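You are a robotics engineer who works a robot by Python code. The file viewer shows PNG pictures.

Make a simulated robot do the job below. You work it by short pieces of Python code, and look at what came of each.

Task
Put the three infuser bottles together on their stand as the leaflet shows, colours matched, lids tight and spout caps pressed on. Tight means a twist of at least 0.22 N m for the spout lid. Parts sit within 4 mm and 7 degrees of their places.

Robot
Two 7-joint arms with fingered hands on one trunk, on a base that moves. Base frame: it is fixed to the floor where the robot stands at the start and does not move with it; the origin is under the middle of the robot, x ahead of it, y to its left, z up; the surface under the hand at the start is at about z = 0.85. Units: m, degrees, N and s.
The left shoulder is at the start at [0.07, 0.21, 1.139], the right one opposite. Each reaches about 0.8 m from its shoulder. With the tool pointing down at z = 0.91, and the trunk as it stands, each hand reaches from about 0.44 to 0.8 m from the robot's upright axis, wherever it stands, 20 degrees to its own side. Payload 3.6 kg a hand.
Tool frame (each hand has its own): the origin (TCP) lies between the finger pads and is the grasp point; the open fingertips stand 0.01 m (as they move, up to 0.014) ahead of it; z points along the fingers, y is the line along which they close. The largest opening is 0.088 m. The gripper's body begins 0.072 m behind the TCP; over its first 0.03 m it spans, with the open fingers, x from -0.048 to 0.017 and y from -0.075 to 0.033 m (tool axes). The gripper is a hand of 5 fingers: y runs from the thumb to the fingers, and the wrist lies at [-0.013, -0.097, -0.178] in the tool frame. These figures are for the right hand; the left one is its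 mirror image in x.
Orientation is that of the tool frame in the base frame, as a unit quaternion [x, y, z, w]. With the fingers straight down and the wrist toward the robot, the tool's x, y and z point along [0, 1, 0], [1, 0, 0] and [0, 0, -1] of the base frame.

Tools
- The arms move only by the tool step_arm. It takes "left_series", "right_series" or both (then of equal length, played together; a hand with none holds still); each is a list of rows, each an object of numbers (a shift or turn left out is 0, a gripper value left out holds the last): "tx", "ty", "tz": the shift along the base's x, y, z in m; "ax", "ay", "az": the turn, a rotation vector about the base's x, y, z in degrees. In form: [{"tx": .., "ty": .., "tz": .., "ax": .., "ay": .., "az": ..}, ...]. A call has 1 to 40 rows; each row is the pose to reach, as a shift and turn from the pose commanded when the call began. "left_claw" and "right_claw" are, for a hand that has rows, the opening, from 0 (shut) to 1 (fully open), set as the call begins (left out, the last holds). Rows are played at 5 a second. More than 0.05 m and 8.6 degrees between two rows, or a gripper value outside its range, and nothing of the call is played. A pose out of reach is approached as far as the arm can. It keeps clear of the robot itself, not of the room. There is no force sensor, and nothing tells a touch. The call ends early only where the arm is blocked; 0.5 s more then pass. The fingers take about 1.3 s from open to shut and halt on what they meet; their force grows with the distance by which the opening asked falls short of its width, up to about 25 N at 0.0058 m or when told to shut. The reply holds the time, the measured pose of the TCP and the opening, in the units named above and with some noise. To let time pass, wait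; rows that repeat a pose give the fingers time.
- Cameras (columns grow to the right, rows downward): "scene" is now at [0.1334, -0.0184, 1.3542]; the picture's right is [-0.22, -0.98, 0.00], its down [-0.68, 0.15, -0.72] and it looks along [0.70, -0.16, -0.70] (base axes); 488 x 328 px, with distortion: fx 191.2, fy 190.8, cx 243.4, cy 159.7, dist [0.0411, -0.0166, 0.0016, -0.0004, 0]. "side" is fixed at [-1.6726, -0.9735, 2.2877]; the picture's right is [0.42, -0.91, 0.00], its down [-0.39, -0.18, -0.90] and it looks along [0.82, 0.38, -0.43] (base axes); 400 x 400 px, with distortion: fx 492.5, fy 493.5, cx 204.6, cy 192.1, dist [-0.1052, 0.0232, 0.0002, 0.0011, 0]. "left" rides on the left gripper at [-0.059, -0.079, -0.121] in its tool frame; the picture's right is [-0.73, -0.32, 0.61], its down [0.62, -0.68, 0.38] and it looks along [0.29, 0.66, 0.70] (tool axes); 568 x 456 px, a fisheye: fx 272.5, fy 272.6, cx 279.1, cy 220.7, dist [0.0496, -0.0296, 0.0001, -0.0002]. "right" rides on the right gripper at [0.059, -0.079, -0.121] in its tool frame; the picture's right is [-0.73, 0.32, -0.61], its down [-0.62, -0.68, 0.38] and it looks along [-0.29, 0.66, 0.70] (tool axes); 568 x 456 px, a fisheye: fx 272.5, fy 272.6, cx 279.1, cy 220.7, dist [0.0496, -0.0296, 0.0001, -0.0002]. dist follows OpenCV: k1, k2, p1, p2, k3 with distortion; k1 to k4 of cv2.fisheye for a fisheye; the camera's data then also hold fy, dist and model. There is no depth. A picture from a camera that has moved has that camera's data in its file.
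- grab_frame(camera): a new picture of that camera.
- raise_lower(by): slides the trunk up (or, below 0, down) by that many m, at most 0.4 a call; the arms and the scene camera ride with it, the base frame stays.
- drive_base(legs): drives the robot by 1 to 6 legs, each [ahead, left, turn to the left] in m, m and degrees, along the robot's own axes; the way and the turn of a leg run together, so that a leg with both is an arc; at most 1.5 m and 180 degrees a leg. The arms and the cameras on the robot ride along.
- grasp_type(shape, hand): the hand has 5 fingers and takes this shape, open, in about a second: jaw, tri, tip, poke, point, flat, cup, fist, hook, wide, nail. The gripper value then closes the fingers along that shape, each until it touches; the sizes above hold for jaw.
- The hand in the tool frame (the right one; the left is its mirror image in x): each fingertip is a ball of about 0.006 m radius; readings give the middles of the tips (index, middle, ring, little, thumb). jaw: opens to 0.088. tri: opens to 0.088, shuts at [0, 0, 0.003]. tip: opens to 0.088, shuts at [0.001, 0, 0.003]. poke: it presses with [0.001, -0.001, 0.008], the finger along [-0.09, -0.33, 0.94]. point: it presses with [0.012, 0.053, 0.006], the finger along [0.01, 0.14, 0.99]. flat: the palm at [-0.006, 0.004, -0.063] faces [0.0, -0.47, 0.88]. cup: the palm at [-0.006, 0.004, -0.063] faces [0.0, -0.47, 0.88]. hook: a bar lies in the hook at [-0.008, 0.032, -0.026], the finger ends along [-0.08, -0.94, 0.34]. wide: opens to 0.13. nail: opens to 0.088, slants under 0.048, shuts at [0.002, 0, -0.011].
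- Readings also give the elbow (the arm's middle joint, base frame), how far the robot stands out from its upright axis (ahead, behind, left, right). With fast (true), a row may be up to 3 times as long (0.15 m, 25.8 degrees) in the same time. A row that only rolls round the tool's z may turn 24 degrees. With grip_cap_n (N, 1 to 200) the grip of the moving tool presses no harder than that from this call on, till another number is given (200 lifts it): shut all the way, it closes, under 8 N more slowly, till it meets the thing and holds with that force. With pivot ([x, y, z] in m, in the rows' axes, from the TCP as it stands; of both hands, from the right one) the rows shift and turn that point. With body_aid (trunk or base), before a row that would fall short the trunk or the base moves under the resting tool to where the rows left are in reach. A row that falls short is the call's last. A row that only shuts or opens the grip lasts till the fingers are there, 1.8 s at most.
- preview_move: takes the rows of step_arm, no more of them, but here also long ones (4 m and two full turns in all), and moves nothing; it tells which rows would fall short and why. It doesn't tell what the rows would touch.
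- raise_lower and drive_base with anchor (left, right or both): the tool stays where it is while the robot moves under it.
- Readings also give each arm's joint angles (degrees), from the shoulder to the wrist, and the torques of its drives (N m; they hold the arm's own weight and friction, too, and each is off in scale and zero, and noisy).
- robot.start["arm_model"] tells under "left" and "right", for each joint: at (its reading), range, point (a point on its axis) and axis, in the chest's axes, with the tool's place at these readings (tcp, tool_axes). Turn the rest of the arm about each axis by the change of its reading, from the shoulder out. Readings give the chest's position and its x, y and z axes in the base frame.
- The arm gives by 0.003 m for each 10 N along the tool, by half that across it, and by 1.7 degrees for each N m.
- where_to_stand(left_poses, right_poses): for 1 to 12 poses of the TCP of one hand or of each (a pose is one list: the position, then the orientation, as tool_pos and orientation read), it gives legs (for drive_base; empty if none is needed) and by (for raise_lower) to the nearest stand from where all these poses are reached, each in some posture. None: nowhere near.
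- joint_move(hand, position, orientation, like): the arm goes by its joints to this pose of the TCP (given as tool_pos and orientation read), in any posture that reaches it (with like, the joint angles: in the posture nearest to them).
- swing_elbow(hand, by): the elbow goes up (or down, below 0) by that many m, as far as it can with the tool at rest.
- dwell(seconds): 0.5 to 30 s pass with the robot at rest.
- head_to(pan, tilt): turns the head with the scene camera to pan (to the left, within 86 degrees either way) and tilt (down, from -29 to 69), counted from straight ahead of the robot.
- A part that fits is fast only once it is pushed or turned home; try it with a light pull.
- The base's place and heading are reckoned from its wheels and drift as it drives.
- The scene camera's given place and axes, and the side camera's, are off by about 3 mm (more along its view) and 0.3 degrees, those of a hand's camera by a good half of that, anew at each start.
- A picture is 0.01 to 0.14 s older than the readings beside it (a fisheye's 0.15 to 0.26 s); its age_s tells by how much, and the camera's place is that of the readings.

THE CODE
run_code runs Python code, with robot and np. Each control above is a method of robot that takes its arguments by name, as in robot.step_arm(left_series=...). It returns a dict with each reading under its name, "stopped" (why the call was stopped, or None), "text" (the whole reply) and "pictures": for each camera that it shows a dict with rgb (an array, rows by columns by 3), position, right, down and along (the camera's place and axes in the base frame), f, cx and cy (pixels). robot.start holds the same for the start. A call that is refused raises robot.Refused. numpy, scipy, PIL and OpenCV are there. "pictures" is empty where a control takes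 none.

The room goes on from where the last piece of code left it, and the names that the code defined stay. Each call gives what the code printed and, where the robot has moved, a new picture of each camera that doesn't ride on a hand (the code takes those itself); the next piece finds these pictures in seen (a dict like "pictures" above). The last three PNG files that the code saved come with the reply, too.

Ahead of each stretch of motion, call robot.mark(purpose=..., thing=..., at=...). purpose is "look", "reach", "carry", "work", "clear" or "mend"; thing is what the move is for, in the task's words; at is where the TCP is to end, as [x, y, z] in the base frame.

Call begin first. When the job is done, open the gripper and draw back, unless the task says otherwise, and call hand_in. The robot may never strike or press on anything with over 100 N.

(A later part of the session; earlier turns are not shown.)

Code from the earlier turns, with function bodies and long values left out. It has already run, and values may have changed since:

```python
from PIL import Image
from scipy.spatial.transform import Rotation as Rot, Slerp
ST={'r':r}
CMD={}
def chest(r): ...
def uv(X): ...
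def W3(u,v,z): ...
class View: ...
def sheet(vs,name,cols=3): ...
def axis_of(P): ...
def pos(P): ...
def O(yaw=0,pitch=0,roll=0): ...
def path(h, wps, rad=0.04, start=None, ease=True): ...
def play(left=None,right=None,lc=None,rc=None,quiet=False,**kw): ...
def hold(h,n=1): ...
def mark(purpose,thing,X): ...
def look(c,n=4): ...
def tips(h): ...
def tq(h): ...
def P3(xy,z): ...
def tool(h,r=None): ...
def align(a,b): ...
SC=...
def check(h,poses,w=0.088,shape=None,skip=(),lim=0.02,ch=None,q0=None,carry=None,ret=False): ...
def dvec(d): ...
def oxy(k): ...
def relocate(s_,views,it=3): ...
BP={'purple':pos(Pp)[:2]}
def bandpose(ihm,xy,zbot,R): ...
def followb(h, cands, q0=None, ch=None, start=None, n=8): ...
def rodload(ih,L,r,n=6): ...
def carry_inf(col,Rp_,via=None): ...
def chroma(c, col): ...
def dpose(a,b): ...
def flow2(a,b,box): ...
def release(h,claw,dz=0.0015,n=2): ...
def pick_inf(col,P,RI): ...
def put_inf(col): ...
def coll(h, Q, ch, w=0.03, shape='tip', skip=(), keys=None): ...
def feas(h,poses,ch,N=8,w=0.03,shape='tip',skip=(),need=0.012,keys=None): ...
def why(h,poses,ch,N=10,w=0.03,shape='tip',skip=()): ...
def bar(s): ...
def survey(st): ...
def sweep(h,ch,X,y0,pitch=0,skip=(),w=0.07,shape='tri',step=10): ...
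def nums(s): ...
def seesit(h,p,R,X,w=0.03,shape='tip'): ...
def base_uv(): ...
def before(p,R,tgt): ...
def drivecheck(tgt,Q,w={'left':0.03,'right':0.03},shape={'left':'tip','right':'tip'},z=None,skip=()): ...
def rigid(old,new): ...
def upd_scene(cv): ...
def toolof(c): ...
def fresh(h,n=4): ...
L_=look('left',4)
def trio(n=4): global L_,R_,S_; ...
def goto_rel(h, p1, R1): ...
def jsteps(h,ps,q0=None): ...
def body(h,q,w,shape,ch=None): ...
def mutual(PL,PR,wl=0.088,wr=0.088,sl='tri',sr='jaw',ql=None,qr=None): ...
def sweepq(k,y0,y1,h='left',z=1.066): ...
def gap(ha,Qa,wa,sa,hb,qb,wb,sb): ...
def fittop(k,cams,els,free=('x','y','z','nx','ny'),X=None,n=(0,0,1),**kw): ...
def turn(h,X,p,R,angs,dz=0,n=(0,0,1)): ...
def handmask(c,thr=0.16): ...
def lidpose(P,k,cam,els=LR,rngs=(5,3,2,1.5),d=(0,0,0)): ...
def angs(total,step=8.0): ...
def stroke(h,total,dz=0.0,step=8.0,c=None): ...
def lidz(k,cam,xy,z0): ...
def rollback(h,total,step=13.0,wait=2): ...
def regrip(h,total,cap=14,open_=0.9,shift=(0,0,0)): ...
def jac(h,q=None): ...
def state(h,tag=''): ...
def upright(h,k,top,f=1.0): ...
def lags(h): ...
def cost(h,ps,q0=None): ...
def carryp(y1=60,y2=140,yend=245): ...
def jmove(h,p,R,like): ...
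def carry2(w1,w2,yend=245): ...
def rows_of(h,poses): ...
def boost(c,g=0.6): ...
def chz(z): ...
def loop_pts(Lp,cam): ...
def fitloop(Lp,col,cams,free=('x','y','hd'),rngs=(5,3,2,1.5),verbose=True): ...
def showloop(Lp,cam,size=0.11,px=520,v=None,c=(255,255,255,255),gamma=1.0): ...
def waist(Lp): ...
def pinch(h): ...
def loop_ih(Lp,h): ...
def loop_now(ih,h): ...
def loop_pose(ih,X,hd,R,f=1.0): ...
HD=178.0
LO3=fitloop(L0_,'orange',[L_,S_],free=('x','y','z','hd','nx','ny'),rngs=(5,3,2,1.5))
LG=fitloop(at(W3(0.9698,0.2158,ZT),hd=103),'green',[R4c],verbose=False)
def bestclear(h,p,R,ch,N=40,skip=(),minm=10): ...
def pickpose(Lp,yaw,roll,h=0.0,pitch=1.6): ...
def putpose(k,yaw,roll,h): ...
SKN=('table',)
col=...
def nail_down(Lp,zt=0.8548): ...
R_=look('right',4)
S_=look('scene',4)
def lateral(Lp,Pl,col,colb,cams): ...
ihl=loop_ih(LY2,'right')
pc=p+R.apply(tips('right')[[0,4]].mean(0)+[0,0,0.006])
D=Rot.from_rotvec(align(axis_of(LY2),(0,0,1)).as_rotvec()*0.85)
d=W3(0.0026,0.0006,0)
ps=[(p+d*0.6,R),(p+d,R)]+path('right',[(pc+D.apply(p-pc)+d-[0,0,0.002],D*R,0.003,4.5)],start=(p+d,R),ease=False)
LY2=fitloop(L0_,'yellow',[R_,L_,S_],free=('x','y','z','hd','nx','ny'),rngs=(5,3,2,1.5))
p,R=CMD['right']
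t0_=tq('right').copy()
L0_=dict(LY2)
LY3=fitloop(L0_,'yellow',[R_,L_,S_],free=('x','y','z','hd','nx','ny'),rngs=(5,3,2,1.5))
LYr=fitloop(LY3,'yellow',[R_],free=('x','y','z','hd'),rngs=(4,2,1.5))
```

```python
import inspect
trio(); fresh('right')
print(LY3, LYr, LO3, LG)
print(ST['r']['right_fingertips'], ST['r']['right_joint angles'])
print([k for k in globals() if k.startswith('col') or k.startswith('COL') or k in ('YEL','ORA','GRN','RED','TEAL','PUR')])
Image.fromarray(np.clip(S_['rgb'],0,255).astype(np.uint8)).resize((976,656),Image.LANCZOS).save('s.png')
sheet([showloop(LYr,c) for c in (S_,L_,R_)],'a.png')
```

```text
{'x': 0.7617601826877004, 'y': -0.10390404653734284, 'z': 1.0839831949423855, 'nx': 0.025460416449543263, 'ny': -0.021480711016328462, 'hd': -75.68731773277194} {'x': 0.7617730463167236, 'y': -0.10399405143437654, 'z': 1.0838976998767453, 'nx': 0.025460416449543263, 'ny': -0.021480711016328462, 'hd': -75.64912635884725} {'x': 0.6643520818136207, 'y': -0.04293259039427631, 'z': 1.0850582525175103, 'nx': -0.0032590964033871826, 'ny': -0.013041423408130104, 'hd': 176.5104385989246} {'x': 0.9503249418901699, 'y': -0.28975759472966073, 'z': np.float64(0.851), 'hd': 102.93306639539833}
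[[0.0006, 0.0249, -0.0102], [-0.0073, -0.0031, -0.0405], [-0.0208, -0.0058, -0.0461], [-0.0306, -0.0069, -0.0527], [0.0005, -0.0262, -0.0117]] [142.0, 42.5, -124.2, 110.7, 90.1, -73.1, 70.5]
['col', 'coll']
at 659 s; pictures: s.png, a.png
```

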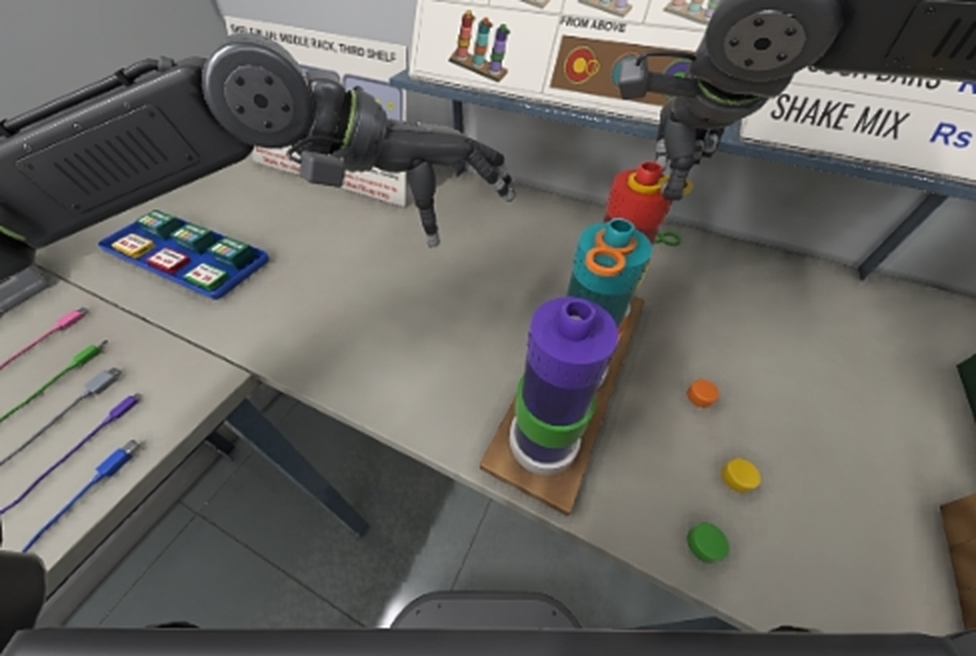

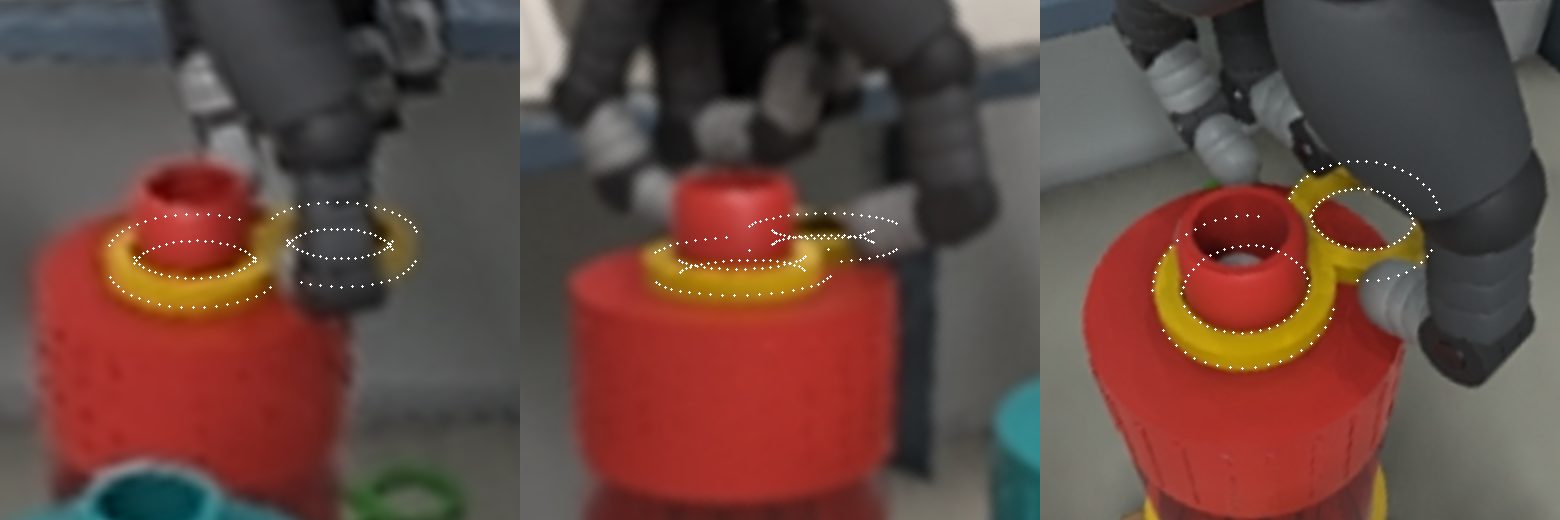

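```python
print(col)
AX=W3(0.7138,0.2855,0)
TIPI=np.array([0.0003,0.0496,0.0022])
def pushpose(th,yaw,r=0.0434,z=1.0845,pitch=0,roll=0):
    R=O(yaw,pitch,roll); B=P3(AX+dvec(th)*r,z); return B-R.apply(TIPI),R
p0,R0c=CMD['right']
for yaw in (50,65,80,95):
    up=(p0+[0,0,0.028],R0c,0.014)
    a=pushpose(-34,yaw,z=1.115); b=pushpose(-34,yaw)
    ps=path('right',[up,a+(0.025,),b+(0.012,)],rad=0.008)
    arc=[pushpose(t,yaw) for t in np.linspace(-34,-150,16)[1:]]
    print(yaw,cost('right',ps+arc)); check('right',ps[3:]+arc,w=0.088,shape='nail',lim=0.03)
```

```text
(0, 255, 0, 255)
50 (np.float64(10.172101937644321), 6, 25, [145, 65, -117, 126, 100, -66, 36])
right 22 rows; ik fails [] q end [145, 65, -118, 126, 100, -66, 36] | red.lid:tip 3@11, red.neck:tip 17@11, red.spout:finger 21@16
65 (np.float64(10.75490859700039), 6, 27, [140, 68, -114, 121, 109, -64, 13])
right 24 rows; ik fails [] q end [140, 68, -114, 121, 109, -64, 13] | red.lid:tip 3@11, red.neck:tip 17@11, red.spout:finger 21@16
80 (np.float64(10.829244420250047), 6, 29, [134, 68, -110, 113, 119, -66, -10])
right 26 rows; ik fails [] q end [134, 68, -111, 113, 119, -66, -10] | red.lid:tip 3@10, red.neck:tip 17@10, red.spout:finger 21@16
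95 (np.float64(11.67113161142736), 4, 30, [128, 65, -107, 105, 128, -71, -31])
right 27 rows; ik fails [] q end [128, 65, -107, 105, 128, -71, -31] | red.lid:tip 3@11, red.neck:tip 17@11, red.spout:finger 21@15, shelf:curl 26@11
at 659 s; pictures: none, as the robot has not moved
```

```python
YW=65
b=pushpose(-36,YW)
mark('reach','yellow loop on the red bottle',b[0])
p0,R0c=CMD['right']
play(right=path('right',[(p0+[0,0,0.022],R0c,0.012)]),quiet=True)
a=pushpose(-36,YW,z=1.112)
ps=path('right',[a+(0.02,),b+(0.010,)],rad=0.008)
print(cost('right',ps))
play(right=ps,rc=1.0)
fresh('right'); p,R=tool('right'); print('index',uv(p+R.apply(tips('right')[0])), 'want',uv(P3(AX+dvec(-36)*0.0434,1.0845)))
trio()
LY4=fitloop(LYr,'yellow',[S_,L_,R_],free=('x','y','hd'))
sheet([showloop(LY4,c,size=0.14) for c in (S_,L_,R_)],'a.png')
```

```text
(np.float64(11.338887783603727), 7, 10, [134, 64, -115, 105, 112, -63, 0])
t 662.7 stopped None base uv [0.177 0.218] 25.6 chest z 1.1006
  left [0.6004 0.442  1.068 ] yaw/pitch/roll -40.0 19.8 -10.0 w 0.0811 jaw q [ 96  47 -79 110 107 -46   2] err [ 0.4  2.  -2. ] 0.2
  right [0.7291 0.2135 1.0867] yaw/pitch/roll 65.0 0.0 0.4 w 0.0878 nail q [ 134   64 -114  106  112  -64    0] err [ 0.9 -1.4  0. ] 0.4
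index [0.7487 0.2589 1.0843] want [0.7489 0.26   1.0845]
  loop [0.7153 0.2836 1.0839] hd -76.3 tilt [ 1.9 -0.4] lt None n [123, 112, 116] e 0.50
at 663 s; pictures: scene, side, a.png
```

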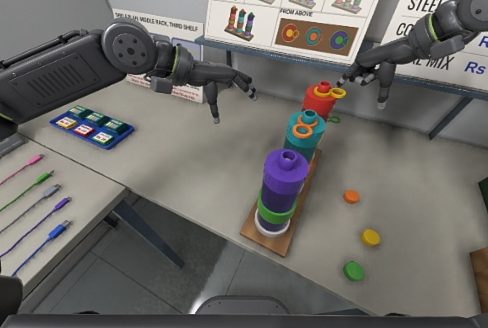

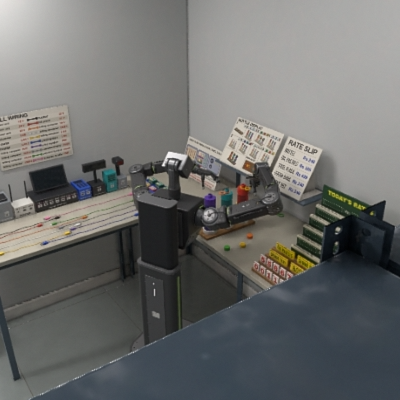

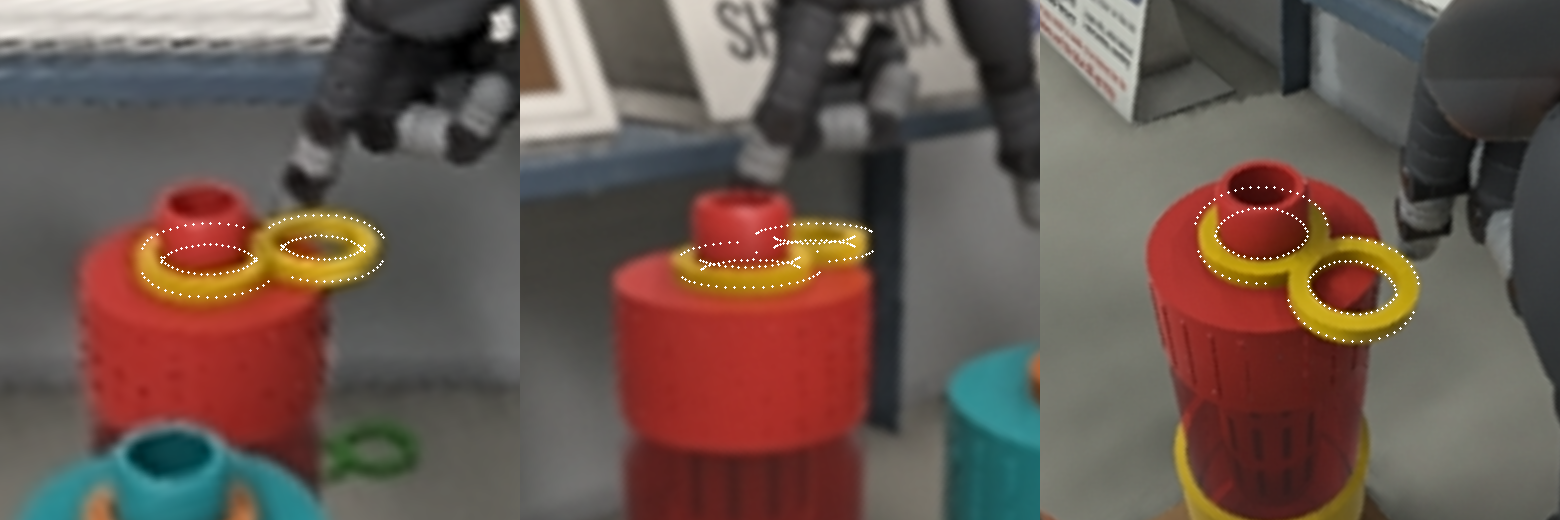

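```python
for c in (S_,L_,R_):
    a=fitloop(LY4,'yellow',[c],free=('x','y','z','hd'))
p,R=tool('right'); B=p+R.apply(tips('right')[0])
vs=[]
for c in (S_,L_,R_):
    v=View(c,B,0.07,520,gamma=0.7)
    d=B-c['position']; d/=np.linalg.norm(d); e1=np.cross(d,[0,0,1]); e1/=np.linalg.norm(e1); e2=np.cross(d,e1)
    t=np.linspace(0,2*np.pi,30); v.dots(B+0.006*(np.outer(np.cos(t),e1)+np.outer(np.sin(t),e2)),(0,255,0,255)); showloop(LY4,c,v=v); vs.append(v)
sheet(vs,'a.png')
```

```text
loop [0.714  0.2854 1.0845] hd -74.0 tilt [ 1.9 -0.4] lt None n [128] e 0.24
  loop [0.7942 0.2106 1.0599] hd -89.6 tilt [ 1.9 -0.4] lt None n [92] e 0.41
  loop [0.7161 0.2844 1.0822] hd -76.0 tilt [ 1.9 -0.4] lt None n [119] e 0.43
at 663 s; pictures: a.png
```

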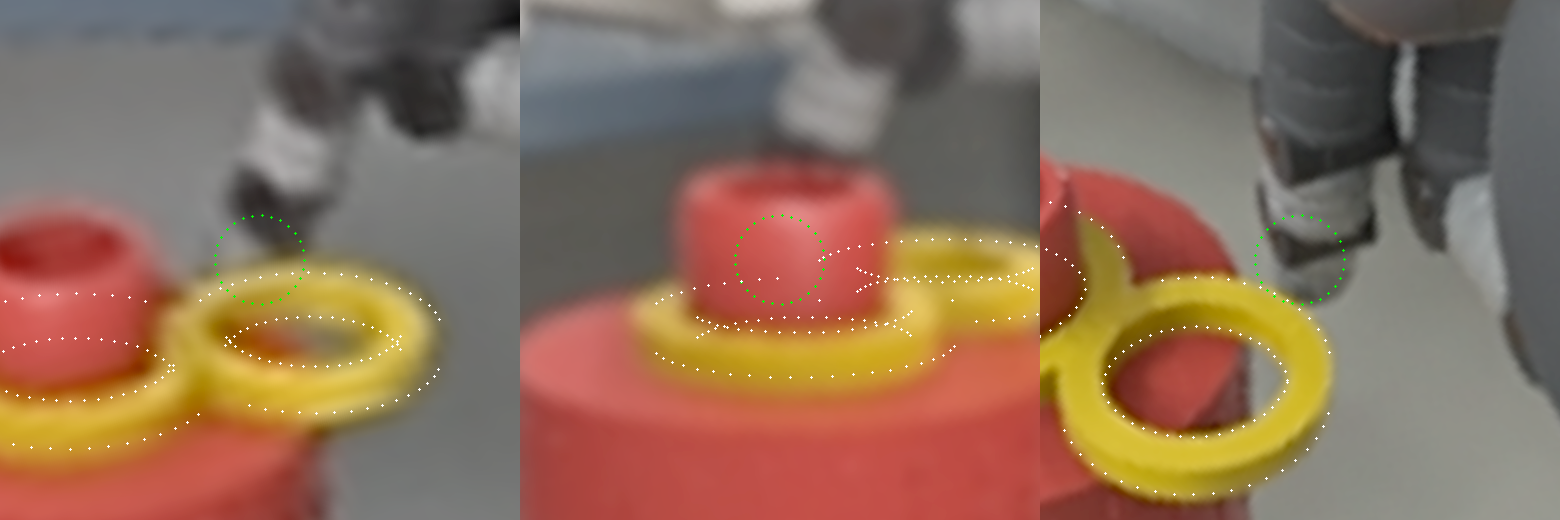

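```python
AX=W3(0.7147,0.2853,0)
ths=-36+angs(-108,9.0)
arc=[pushpose(t,YW,z=1.0847) for t in ths]
mark('work','yellow loop on the red bottle',arc[-1][0])
play(right=arc)
fresh('right'); p,R=tool('right'); B=p+R.apply(tips('right')[0]); e=uv(B-AX); print('index',uv(B),'r',np.hypot(*e[:2]),'ang',np.degrees(np.arctan2(e[1],e[0])))
trio()
G=dict(LY4); G['hd']=-174; G['nx']=G['ny']=0
LY5=fitloop(G,'yellow',[S_,L_,R_],free=('x','y','z','hd'),rngs=(8,5,3,2,1.5))
for c in (S_,R_): fitloop(LY5,'yellow',[c],free=('x','y','hd'))
sheet([showloop(LY5,c,size=0.14) for c in (S_,L_,R_)],'a.png')
```

```text
t 665.7 stopped None base uv [0.177 0.218] 25.6 chest z 1.0977
  left [0.6004 0.442  1.068 ] yaw/pitch/roll -40.0 19.8 -10.0 w 0.0811 jaw q [ 96  47 -78 110 108 -46   2] err [ 0.4  2.  -2. ] 0.2
  right [0.6598 0.2127 1.0881] yaw/pitch/roll 65.0 -0.1 0.4 w 0.0878 nail q [ 140   69 -114  120  110  -65   12] err [ 0.9 -2.   1.2] 0.4
index [0.6793 0.2595 1.0848] r 0.04381820877522103 ang -143.90369872911126
  loop [0.7157 0.2866 1.0841] hd -166.6 tilt [0. 0.] lt None n [117, 134, 72] e 0.33
  loop [0.7161 0.2858 1.0841] hd -168.8 tilt [0. 0.] lt None n [114] e 0.20
  loop [0.715  0.2864 1.0841] hd -165.7 tilt [0. 0.] lt None n [72] e 0.59
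at 666 s; pictures: scene, side, a.png
```

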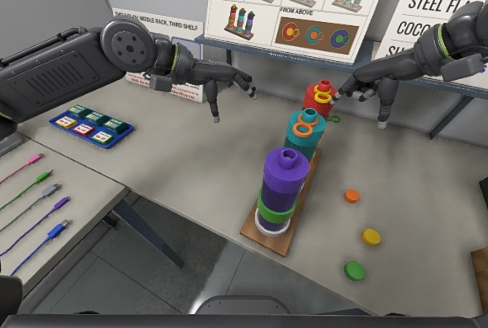

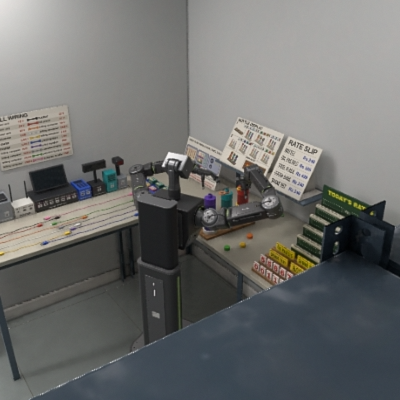

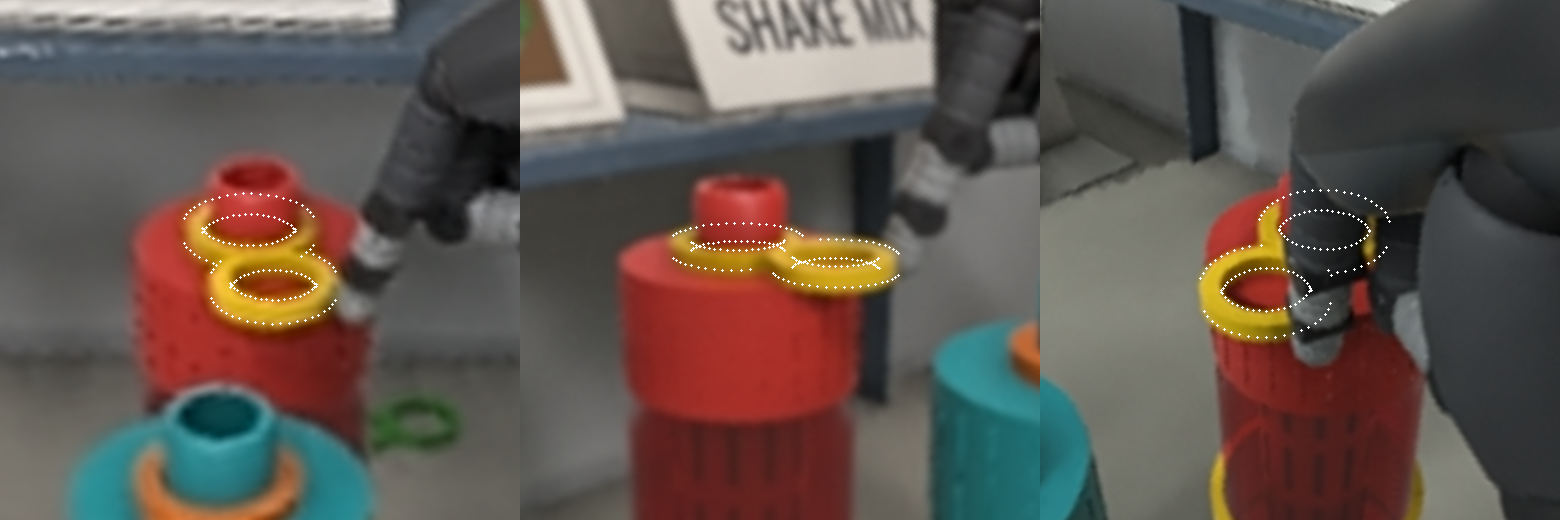

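```python
ths=-144+angs(-13.0,4.5)
arc=[pushpose(t,YW,z=1.0847) for t in ths]
mark('work','yellow loop on the red bottle',arc[-1][0])
play(right=arc)
fresh('right'); p,R=tool('right'); B=p+R.apply(tips('right')[0]); e=uv(B-AX); print('index',uv(B),'r',np.hypot(*e[:2]),'ang',np.degrees(np.arctan2(e[1],e[0])))
trio()
G=dict(LY5); G['hd']=-181
LY6=fitloop(G,'yellow',[S_,L_,R_],free=('x','y','z','hd'),rngs=(6,5,3,2,1.5))
for c in (S_,R_): fitloop(LY6,'yellow',[c],free=('x','y','hd'))
print('orange'); 
for c in (S_,): fitloop(LO3,'orange',[c],free=('x','y','hd'))
sheet([showloop(LY6,c,size=0.14) for c in (S_,L_,R_)],'a.png')
```

```text
t 666.9 stopped None base uv [0.177 0.218] 25.6 chest z 1.0977
  left [0.6004 0.442  1.068 ] yaw/pitch/roll -39.9 19.8 -9.9 w 0.0811 jaw q [ 96  47 -78 110 108 -46   2] err [ 0.4  2.  -2. ] 0.2
  right [0.6534 0.2232 1.0859] yaw/pitch/roll 65.0 -0.1 0.4 w 0.0878 nail q [ 140   68 -114  121  109  -64   14] err [-0.7 -0.1 -1. ] 0.4
index [0.6739 0.2676 1.0835] r 0.04449030769522509 ang -156.54317058127594
  loop [0.7158 0.2853 1.0836] hd -180.0 tilt [0. 0.] lt None n [114, 135, 48] e 0.49
  loop [0.7167 0.2854 1.0836] hd -182.4 tilt [0. 0.] lt None n [118] e 0.22
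  loop [0.7152 0.2853 1.0836] hd -179.0 tilt [0. 0.] lt None n [48] e 0.50
orange
  loop [0.5975 0.2899 1.0851] hd 176.7 tilt [ 0.2 -0.7] lt None n [117] e 0.21
at 667 s; pictures: scene, side, a.png
```

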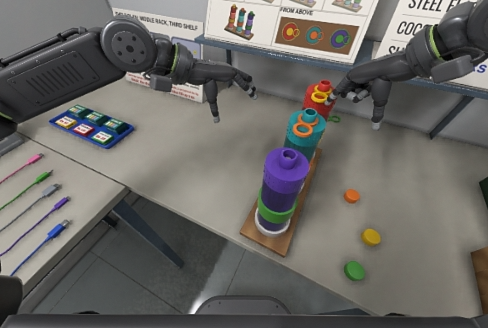

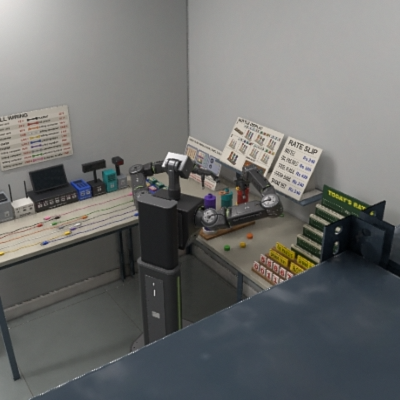

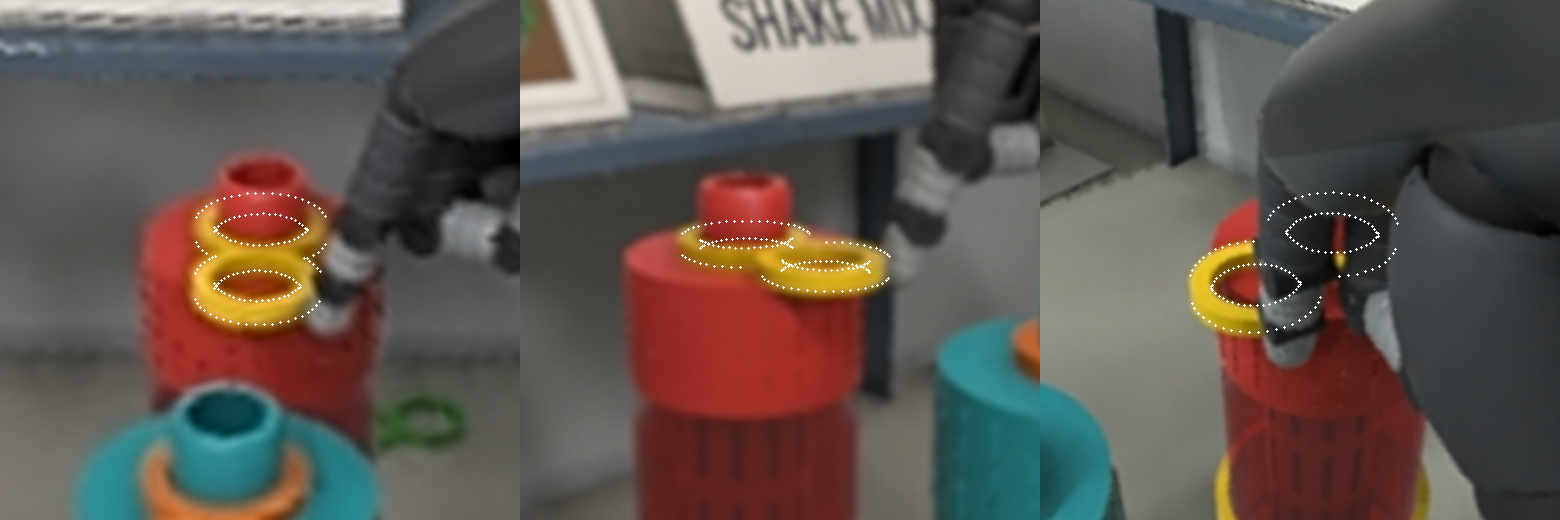

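```python
LG2=fitloop(LG,'green',[S_],free=('x','y','hd'))
sheet([showloop(LG2,S_,size=0.12),showloop(LG,S_,size=0.12)],'a.png')
print(SKN, [ (k,v) for k,v in SC.items() if k in('wall','shelf','table')], list(SC))
for yaw,roll in ((13,20),(13,23),(10,21),(16,21)):
    hp,hR=pickpose(LG,yaw,roll,0.011)
    wps=[(W3(0.66,0.19,1.09),O(58,0,3),0.02),(W3(0.715,0.15,1.02),O(25,0,16)),(W3(0.775,0.16,0.875),O(15,1.6,roll)),(hp+W3(-0.06,-0.012,0),hR,0.035),(hp,hR,0.02)]
    ps=path('right',wps,rad=0.04); print(yaw,roll,cost('right',ps)); check('right',ps,w=0.036,shape='nail',lim=0.03,skip=SKN)
```

```text
loop [0.9673 0.2154 0.851 ] hd 104.7 tilt [0. 0.] lt None n [95] e 0.20
('table',) [('table', ('b', 0.41, 1.02, -1.5, 1.31, 0.8, 0.851)), ('shelf', ('b', 0.817, 1.02, -0.095, 0.7, 1.087, 1.103)), ('wall', ('b', 1.026, 1.2, -2, 2, 0, 3))] ['table', 'sidetable', 'shelf', 'wall', 'lwall', 'postR', 'postL', 'leaflet', 'sign', 'grack1', 'grack2', 'grack3', 'wrack', 'tray', 'boxF', 'boxB', 'devices', 'board', 'cap_orange', 'cap_yellow', 'cap_green', 'red', 'red.neck', 'red.ridge', 'red.soc', 'teal', 'teal.neck', 'teal.ridge', 'teal.soc', 'purple', 'purple.neck', 'purple.ridge', 'purple.soc', 'purple.band', 'teal.band', 'red.band', 'red.lid', 'red.spout', 'teal.lid', 'teal.spout', 'purple.lid', 'purple.spout', 'teal.loop']
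13 20 (np.float64(9.876843330357161), 13, 18, [92, 39, -116, 50, 111, -30, 25])
right 18 rows; ik fails [] q end [92, 39, -116, 50, 111, -30, 25] | shelf:fore 4@17, leaflet:fore 10@15, wall:finger 10@17, red.lid:finger 27@0
13 23 (np.float64(10.719597721802387), 13, 18, [91, 40, -114, 50, 115, -30, 21])
right 18 rows; ik fails [] q end [91, 40, -114, 50, 115, -30, 21] | shelf:fore 8@16, wall:finger 10@17, leaflet:fore 13@16, red.lid:finger 27@0
10 21 (np.float64(9.459091304774084), 13, 18, [93, 40, -118, 52, 108, -28, 32])
right 18 rows; ik fails [] q end [93, 40, -118, 52, 108, -28, 32] | shelf:fore 5@17, wall:finger 10@17, leaflet:fore 10@17, red.lid:finger 27@0
16 21 (np.float64(11.509676492968836), 13, 18, [91, 39, -113, 48, 117, -32, 16])
right 18 rows; ik fails [] q end [91, 39, -113, 48, 117, -32, 16] | shelf:fore 6@16, wall:finger 11@17, leaflet:fore 12@16, red.lid:finger 27@0
at 667 s; pictures: a.png
```

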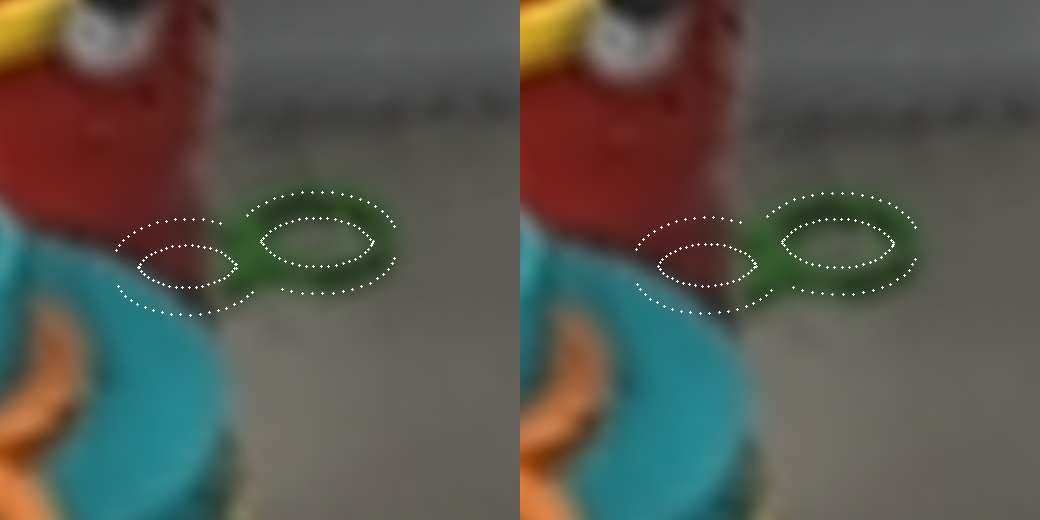

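```python
for roll in (21,24,27):
    hp,hR=pickpose(LG,13,roll,0.011)
    print(roll,bestclear('right',hp,hR,chest(ST['r'])), '| lower 3cm', bestclear('right',hp,hR,(chest(ST['r'])[0]-[0,0,0.03],chest(ST['r'])[1])))
for roll in (21,24):
  hp,hR=pickpose(LG,13,roll,0.011)
  for wps in ([(W3(0.66,0.19,1.09),O(58,0,3),0.02),(W3(0.71,0.16,1.08),O(20,0,18)),(W3(0.78,0.16,0.872),O(15,1.6,roll)),(hp+W3(-0.06,-0.012,0),hR,0.035),(hp,hR,0.02)],
            [(W3(0.66,0.19,1.09),O(58,0,3),0.02),(W3(0.70,0.14,0.90),O(35,0,18)),(W3(0.78,0.16,0.872),O(15,1.6,roll)),(hp+W3(-0.06,-0.012,0),hR,0.035),(hp,hR,0.02)]):
    ps=path('right',wps,rad=0.04); print(roll,cost('right',ps)); check('right',ps,w=0.036,shape='nail',lim=0.03,skip=SKN)
print(ST['r']['right_elbow'] if 'right_elbow' in ST['r'] else list(ST['r']))
```

```text
21 21 shelf m41 [80, 42, -87, 50, 90, -39, 27] | lower 3cm 21 shelf m42 [88, 42, -97, 52, 96, -39, 28]
24 25 shelf m41 [77, 42, -82, 50, 91, -40, 25] | lower 3cm 25 shelf m42 [87, 43, -96, 52, 100, -38, 26]
27 29 shelf m43 [78, 42, -85, 49, 98, -37, 22] | lower 3cm 29 shelf m41 [83, 44, -89, 51, 99, -39, 24]
21 (np.float64(10.119979482325022), 13, 20, [92, 40, -115, 50, 113, -30, 24])
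right 20 rows; ik fails [] q end [92, 40, -115, 50, 113, -30, 24] | shelf:fore 6@18, wall:finger 10@19, leaflet:fore 11@19, red.lid:finger 27@0
21 (np.float64(14.71762938092828), 12, 17, [92, 40, -115, 50, 113, -30, 24])
right 17 rows; ik fails [] q end [92, 40, -115, 50, 113, -30, 24] | shelf:fore 6@16, wall:finger 10@16, leaflet:fore 11@16, red.lid:finger 27@0
24 (np.float64(10.774252668516496), 12, 20, [90, 40, -113, 50, 116, -30, 20])
right 20 rows; ik fails [] q end [90, 40, -113, 50, 116, -30, 20] | shelf:fore 10@18, wall:finger 10@19, leaflet:fore 14@18, red.lid:finger 27@0
24 (np.float64(14.07313258467493), 12, 17, [90, 41, -113, 50, 116, -30, 20])
right 17 rows; ik fails [] q end [90, 41, -113, 50, 116, -30, 20] | shelf:fore 10@15, wall:finger 10@16, leaflet:fore 14@15, red.lid:finger 27@0
[0.395, -0.3895, 1.2007]
at 667 s; pictures: none, as the robot has not moved
```

```python
hp,hR=pickpose(LG,13,21,0.011)
mark('reach','green loop',pickpose(LG,13,21,0)[0])
stg=W3(0.835,0.185,hp[2]+0.004)
wps=[(W3(0.657,0.192,1.088),O(60,0,2),0.02),(W3(0.715,0.15,1.03),O(25,0,16)),(W3(0.775,0.16,0.878),O(15,1.6,21)),(stg,hR,0.035)]
ps=path('right',wps,rad=0.04); print(cost('right',ps)); check('right',ps,w=0.036,shape='nail',lim=0.04,skip=SKN)
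play(right=ps,rc=0.40)
ps=path('right',[(hp+W3(-0.04,-0.008,0),hR,0.035),(hp,hR,0.02)]); print(cost('right',ps)); check('right',ps,w=0.036,shape='nail',lim=0.04,skip=SKN)
fresh('right'); trio()
LG2=fitloop(LG,'green',[R_],free=('x','y','hd'),rngs=(8,5,3,2,1.5))
sheet([showloop(LG2,S_,size=0.12),showloop(LG2,R_,size=0.12)],'a.png')
Image.fromarray(np.clip(R_['rgb'],0,255).astype(np.uint8)).save('r.png')
```

```text
(np.float64(7.678126672435695), 13, 13, [112, 64, -133, 99, 67, -27, 72])
right 13 rows; ik fails [] q end [112, 64, -133, 99, 67, -27, 72] | red.lid:finger 27@0, leaflet:wrist 33@12, red.spout:finger 34@0, red.neck:tip 40@0
t 670.1 stopped None base uv [0.177 0.218] 25.6 chest z 1.0958
  left [0.6004 0.4418 1.0681] yaw/pitch/roll -39.8 19.6 -9.8 w 0.0811 jaw q [ 96  47 -78 110 108 -47   2] err [ 0.4  1.8 -1.9] 0.5
  right [0.8345 0.1846 0.8599] yaw/pitch/roll 13.1 1.5 21.0 w 0.0347 nail q [ 106   67 -124  100   67  -31   69] err [-0.5 -0.4 -1.3] 0.1
(np.float64(8.84728280548633), 23, 7, [90, 40, -111, 50, 108, -32, 25])
right 7 rows; ik fails [] q end [90, 40, -111, 50, 108, -32, 25] | shelf:fore 9@6, wall:finger 10@6, leaflet:fore 14@5
  loop [0.9709 0.215  0.851 ] hd 103.3 tilt [0. 0.] lt None n [155] e 0.32
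at 670 s; pictures: scene, side, a.png, r.png
```

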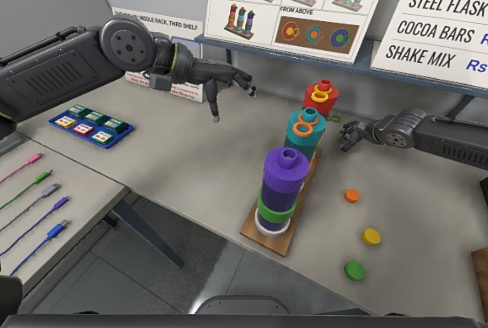

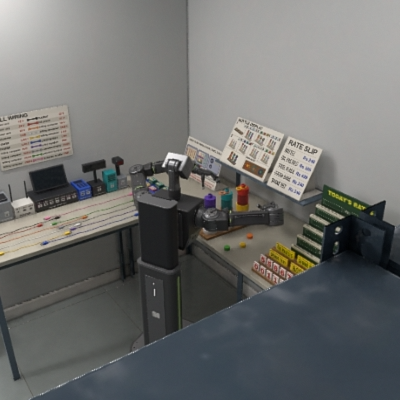

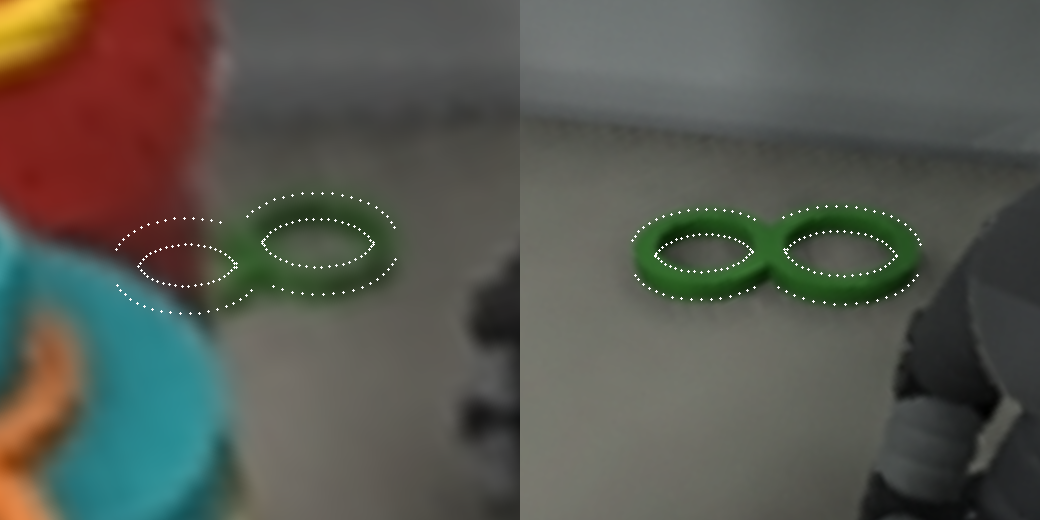

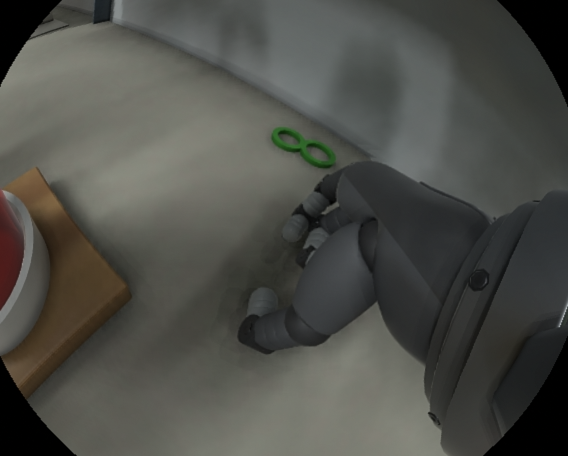

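```python
hp,hR=pickpose(LG2,13,21,0.011)
ps=path('right',[(hp+W3(-0.04,-0.008,0),hR,0.03),(hp,hR,0.018)])
play(right=ps); fresh('right')
check('right',[tool('right')],w=0.036,shape='nail',lim=0.04,skip=SKN)
trio()
LG3=fitloop(LG2,'green',[R_],free=('x','y','hd'),rngs=(8,5,3,2,1.5))
LG4=fitloop(LG3,'green',[R_],free=('x','y','z','hd'),rngs=(5,3,2,1.5))
print('pinch',uv(pinch('right')),'waist',uv(waist(LG3)),uv(waist(LG4)))
sheet([showloop(LG3,S_,size=0.12),showloop(LG3,R_,size=0.12)],'a.png')
```

```text
t 672.1 stopped None base uv [0.177 0.218] 25.6 chest z 1.0963
  left [0.6003 0.442  1.0681] yaw/pitch/roll -39.9 19.7 -9.9 w 0.0811 jaw q [ 96  47 -78 110 108 -47   3] err [ 0.3  2.  -1.9] 0.3
  right [0.9676 0.2332 0.856 ] yaw/pitch/roll 13.1 1.4 21.0 w 0.0347 nail q [  89   41 -108   51  106  -32   25] err [ 1.  -1.2 -1.2] 0.3
right 1 rows; ik fails [] q end [89, 41, -107, 49, 107, -33, 24] | wall:finger 8@0, shelf:fore 11@0, leaflet:fore 17@0
  loop [0.9706 0.2136 0.851 ] hd 103.1 tilt [0. 0.] lt None n [103] e 0.42
  loop [0.9719 0.214  0.8486] hd 103.2 tilt [0. 0.] lt None n [104] e 0.27
pinch [0.9678 0.2297 0.8662] waist [0.9667 0.23   0.851 ] [0.9681 0.2304 0.8486]
at 672 s; pictures: scene, side, a.png
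```

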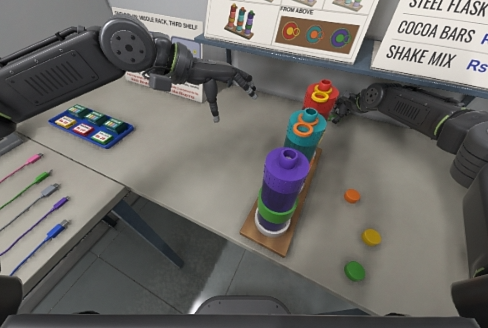

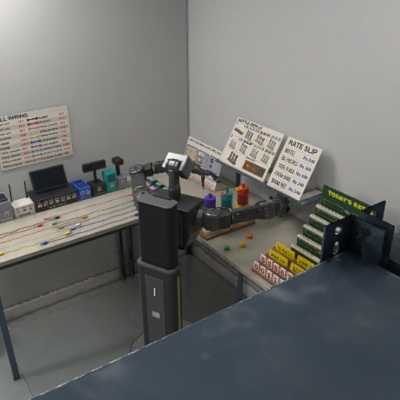

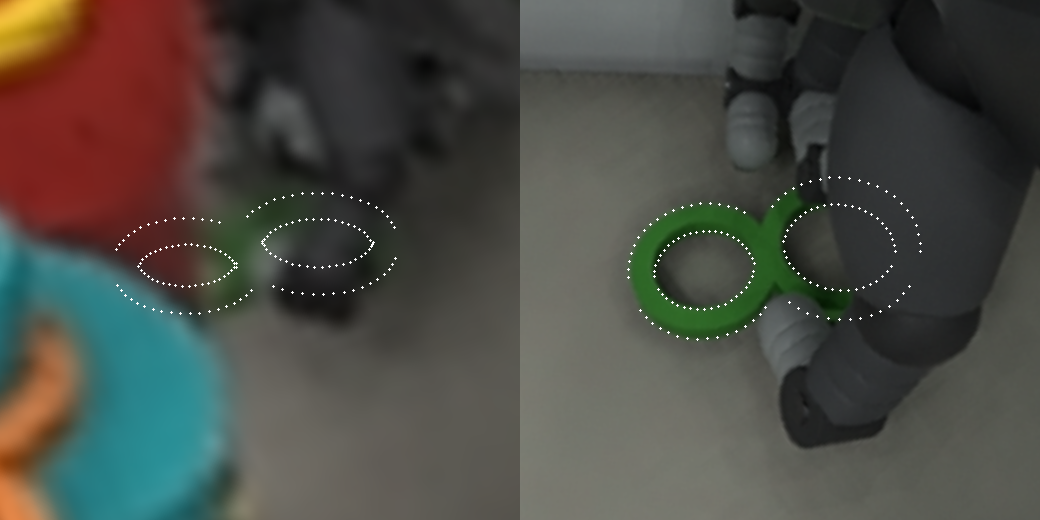

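```python
LGp=dict(LG4); LGp['x']=(LG3['x']+LG4['x']*2)/3; LGp['y']=(LG3['y']+LG4['y']*2)/3
e=nail_down(LGp)
R_=look('right',4)
LG5=fitloop(LG4,'green',[R_],free=('x','y','z','hd'),rngs=(5,3,2,1.5))
print('pinch',uv(pinch('right')),'waist',uv(waist(LG5)))
sheet([showloop(LG5,R_,size=0.10)],'a.png')
```

```text
move [-0.0002  0.0005 -0.0114]
left over [-0.0015  0.0019  0.0036] tq change [-1.55  0.06 -1.04 -0.2  -0.06 -0.42 -0.2 ]
  loop [0.9696 0.2142 0.8489] hd 103.1 tilt [0. 0.] lt None n [100] e 0.30
pinch [0.9661 0.2322 0.8584] waist [0.9658 0.2306 0.8489]
at 673 s; pictures: scene, side, a.png
```

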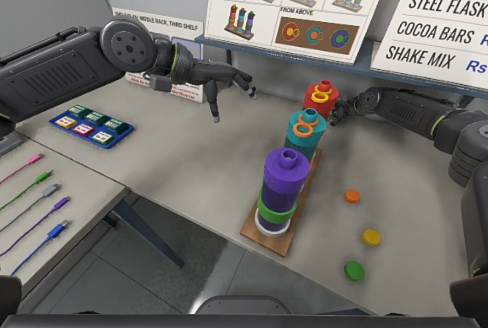

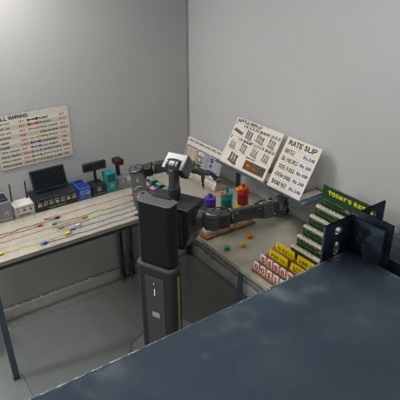

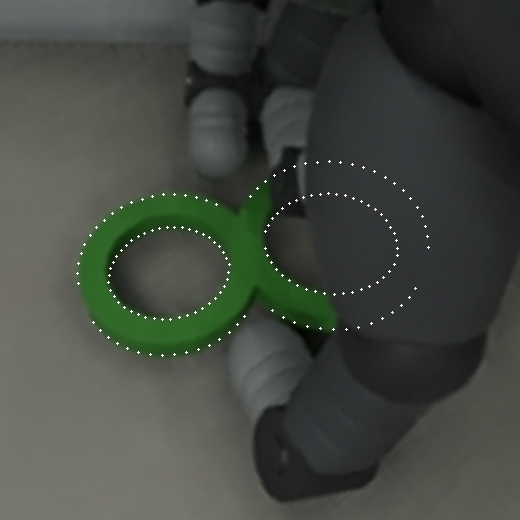

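```python
play(right=hold('right',3),rc=0,grip_cap_n=5)
print(ST['r']['right_fingertips'])
p0,R0c=CMD['right']
mark('carry','green loop',P3(W3(0.485,0.2945,0),1.09))
play(right=[(p0+[0,0,0.006],R0c),(p0+[0,0,0.013],R0c)])
fresh('right'); R_=look('right',5)
G=dict(LG5); G['z']+=0.009
LG6=fitloop(G,'green',[R_],free=('x','y','z','hd'),rngs=(10,6,3,2,1.5))
LG7=fitloop({**LG6,'nx':0,'ny':0},'green',[R_],free=('x','y','z','hd','nx','ny'),rngs=(3,2,1.5))
print('pinch',uv(pinch('right')),'waist',uv(waist(LG6)))
sheet([showloop(LG6,R_,size=0.10),showloop(LG7,R_,size=0.10)],'a.png')
```

```text
t 675.1 stopped None base uv [0.177 0.218] 25.6 chest z 1.0974
  left [0.6    0.4422 1.0682] yaw/pitch/roll -39.9 19.7 -9.9 w 0.0811 jaw q [ 97  47 -79 110 108 -46   2] err [-0.   2.2 -1.8] 0.3
  right [0.9655 0.2341 0.846 ] yaw/pitch/roll 13.1 1.5 21.1 w 0.017 nail q [  90   40 -112   50  111  -30   23] err [-0.9 -0.9  0.2] 0.2
[[0.002, 0.0138, -0.0096], [-0.0071, -0.0027, -0.045], [-0.0216, -0.0064, -0.0513], [-0.0308, -0.0079, -0.056], [0.0027, -0.0163, -0.0106]]
t 676.5 stopped None base uv [0.177 0.218] 25.6 chest z 1.0974
  left [0.6004 0.442  1.0681] yaw/pitch/roll -39.9 19.7 -9.9 w 0.0811 jaw q [ 97  47 -79 110 108 -46   2] err [ 0.4  2.  -1.9] 0.3
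  right [0.9671 0.2352 0.8575] yaw/pitch/roll 13.1 1.5 21.0 w 0.0169 nail q [  91   41 -112   51  110  -31   24] err [ 0.8  0.3 -1.3] 0.1
  loop [0.9667 0.217  0.8622] hd 100.0 tilt [0. 0.] lt None n [97] e 0.49
  loop [0.968  0.2176 0.8589] hd 103.2 tilt [ 2.9 -5.8] lt None n [100] e 0.26
pinch [0.9647 0.2331 0.8692] waist [0.9637 0.2337 0.8622]
at 677 s; pictures: scene, side, a.png
```

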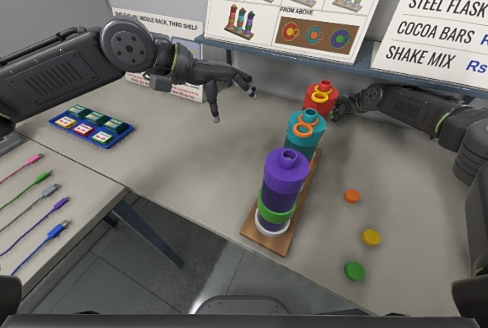

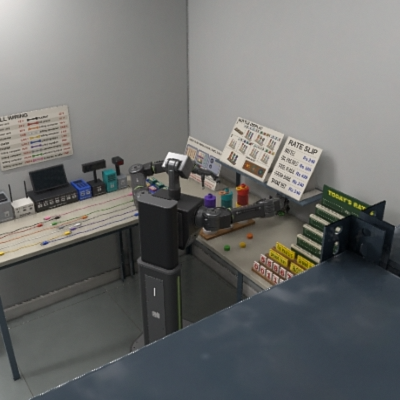

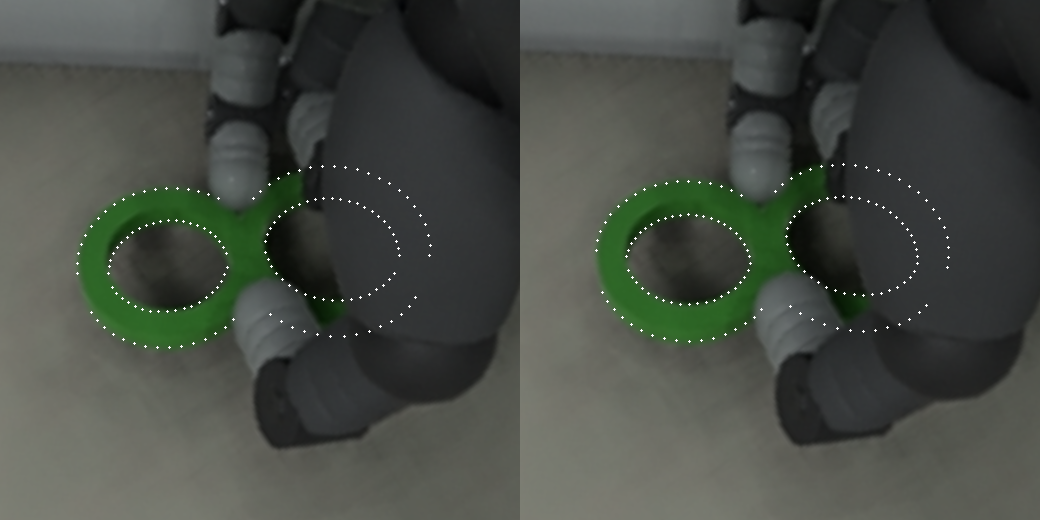

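```python
ihG=loop_ih(LG7,'right'); print([x.round(4) for x in ihG])
XP=W3(0.485,0.2945,0)
for zb in (1.112,1.09,1.083):
    pT,RT=loop_pose(ihG,P3(XP,zb),HD,O(88,0,15))
    print(zb,uv(pT), [round(x,1) for x in ypr(RT)] if 'ypr' in globals() else '', why('right',[(pT,RT)],chest(ST['r']),w=0.017,shape='nail'))
pT,RT=loop_pose(ihG,P3(XP,1.114),HD,O(88,0,15))
p0,R0c=CMD['right']
wps=[(p0+W3(-0.05,-0.015,0.001),R0c,0.025),(W3(0.785,0.165,0.868),O(15,1.6,21),0.04),(W3(0.70,0.14,1.0),O(40,0,19)),(W3(0.60,0.17,1.125),O(72,0,17)),(pT+W3(0.01,-0.045,0.006),RT,0.035),(pT,RT,0.02)]
ps=path('right',wps,rad=0.04); print(cost('right',ps)); jsteps('right',ps)
Xc=np.array([ihG[0],ihG[0]+ihG[2]*0.0315]); 
check('right',ps,w=0.017,shape='nail',lim=0.04,skip=SKN,carry=(Xc,np.array([0.012,0.012])))
```

```text
[array([-0.0161, -0.0018, -0.0063]), array([ 0.2541,  0.0508, -0.9659]), array([ 0.9672, -0.0052,  0.2541])]
1.112 [0.4679 0.297  1.1102]  ['m10 q[105, 54, -65, 133, 119, -67, 30] purple.lid:tip 19, purple.spout:tip 6']
1.09 [0.4679 0.297  1.0882]  ['m7 q[112, 57, -77, 136, 119, -60, 27] purple.neck:tip 14, purple.lid:tip -3, purple.spout:thumb 2']
1.083 [0.4679 0.297  1.0812]  ['m7 q[96, 54, -60, 137, 112, -68, 31] purple.neck:tip 7, purple.lid:tip -10, purple.spout:curl -1']
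(np.float64(14.215569786534502), 7, 21, [144, 56, -108, 133, 136, -49, 13])
  jstep [6, 11, 11, 11, 10, 9, 13, 14, 11, 8, 8, 7, 7, 6, 4, 4, 5, 5, 4, 4, 2] margin (7.2120707569351055, 6)
right 21 rows; ik fails [] q end [144, 56, -108, 133, 136, -49, 13] | purple.spout:load 0@20, shelf:fore 6@0, leaflet:fore 12@1, purple.lid:load 20@20, wall:finger 25@0, purple.neck:load 36@20, board:load 38@5
at 677 s; pictures: none, as the robot has not moved
```

```python
mutual([tuple(CMD['left'])],ps,wl=0.081,wr=0.017,sl='jaw',sr='nail')
pT,RT=loop_pose(ihG,P3(XP,1.117),HD,O(88,0,15))
wps=[(p0+W3(-0.05,-0.015,0.000),R0c,0.025),(W3(0.785,0.165,0.866),O(15,1.6,21),0.04),(W3(0.70,0.14,1.0),O(40,0,19)),(W3(0.60,0.17,1.125),O(72,0,17)),(pT+W3(0.01,-0.045,0.006),RT,0.035),(pT,RT,0.02)]
ps=path('right',wps,rad=0.04)
mark('carry','green loop',pT-[0,0,0.028])
play(right=ps); fresh('right'); trio()
G=loop_now(ihG,'right')
LG8=fitloop(G,'green',[S_,L_,R_],free=('x','y','z','hd','nx','ny'),rngs=(6,4,3,2,1.5))
print('pred',uv(pos(G)),G['hd'])
sheet([showloop(LG8,c,size=0.12) for c in (S_,L_,R_)],'a.png')
```

```text
arms apart 126 mm ('cam', 'finger', 20)
t 681.7 stopped None base uv [0.177 0.218] 25.6 chest z 1.0999
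  left [0.6002 0.4424 1.068 ] yaw/pitch/roll -39.9 19.7 -9.9 w 0.0811 jaw q [ 95  47 -78 110 107 -47   3] err [ 0.2  2.4 -2. ] 0.3
  right [0.4693 0.2966 1.1143] yaw/pitch/roll 88.5 3.0 15.0 w 0.0166 nail q [133  57 -95 133 130 -54  19] err [ 1.4 -0.4 -0.9] 0.3
  loop [0.4863 0.2957 1.1146] hd 176.8 tilt [3.6 2.1] lt None n [123, 44, 94] e 0.35
pred [0.4865 0.2956 1.1167] 177.91539408204775
at 682 s; pictures: scene, side, a.png
```

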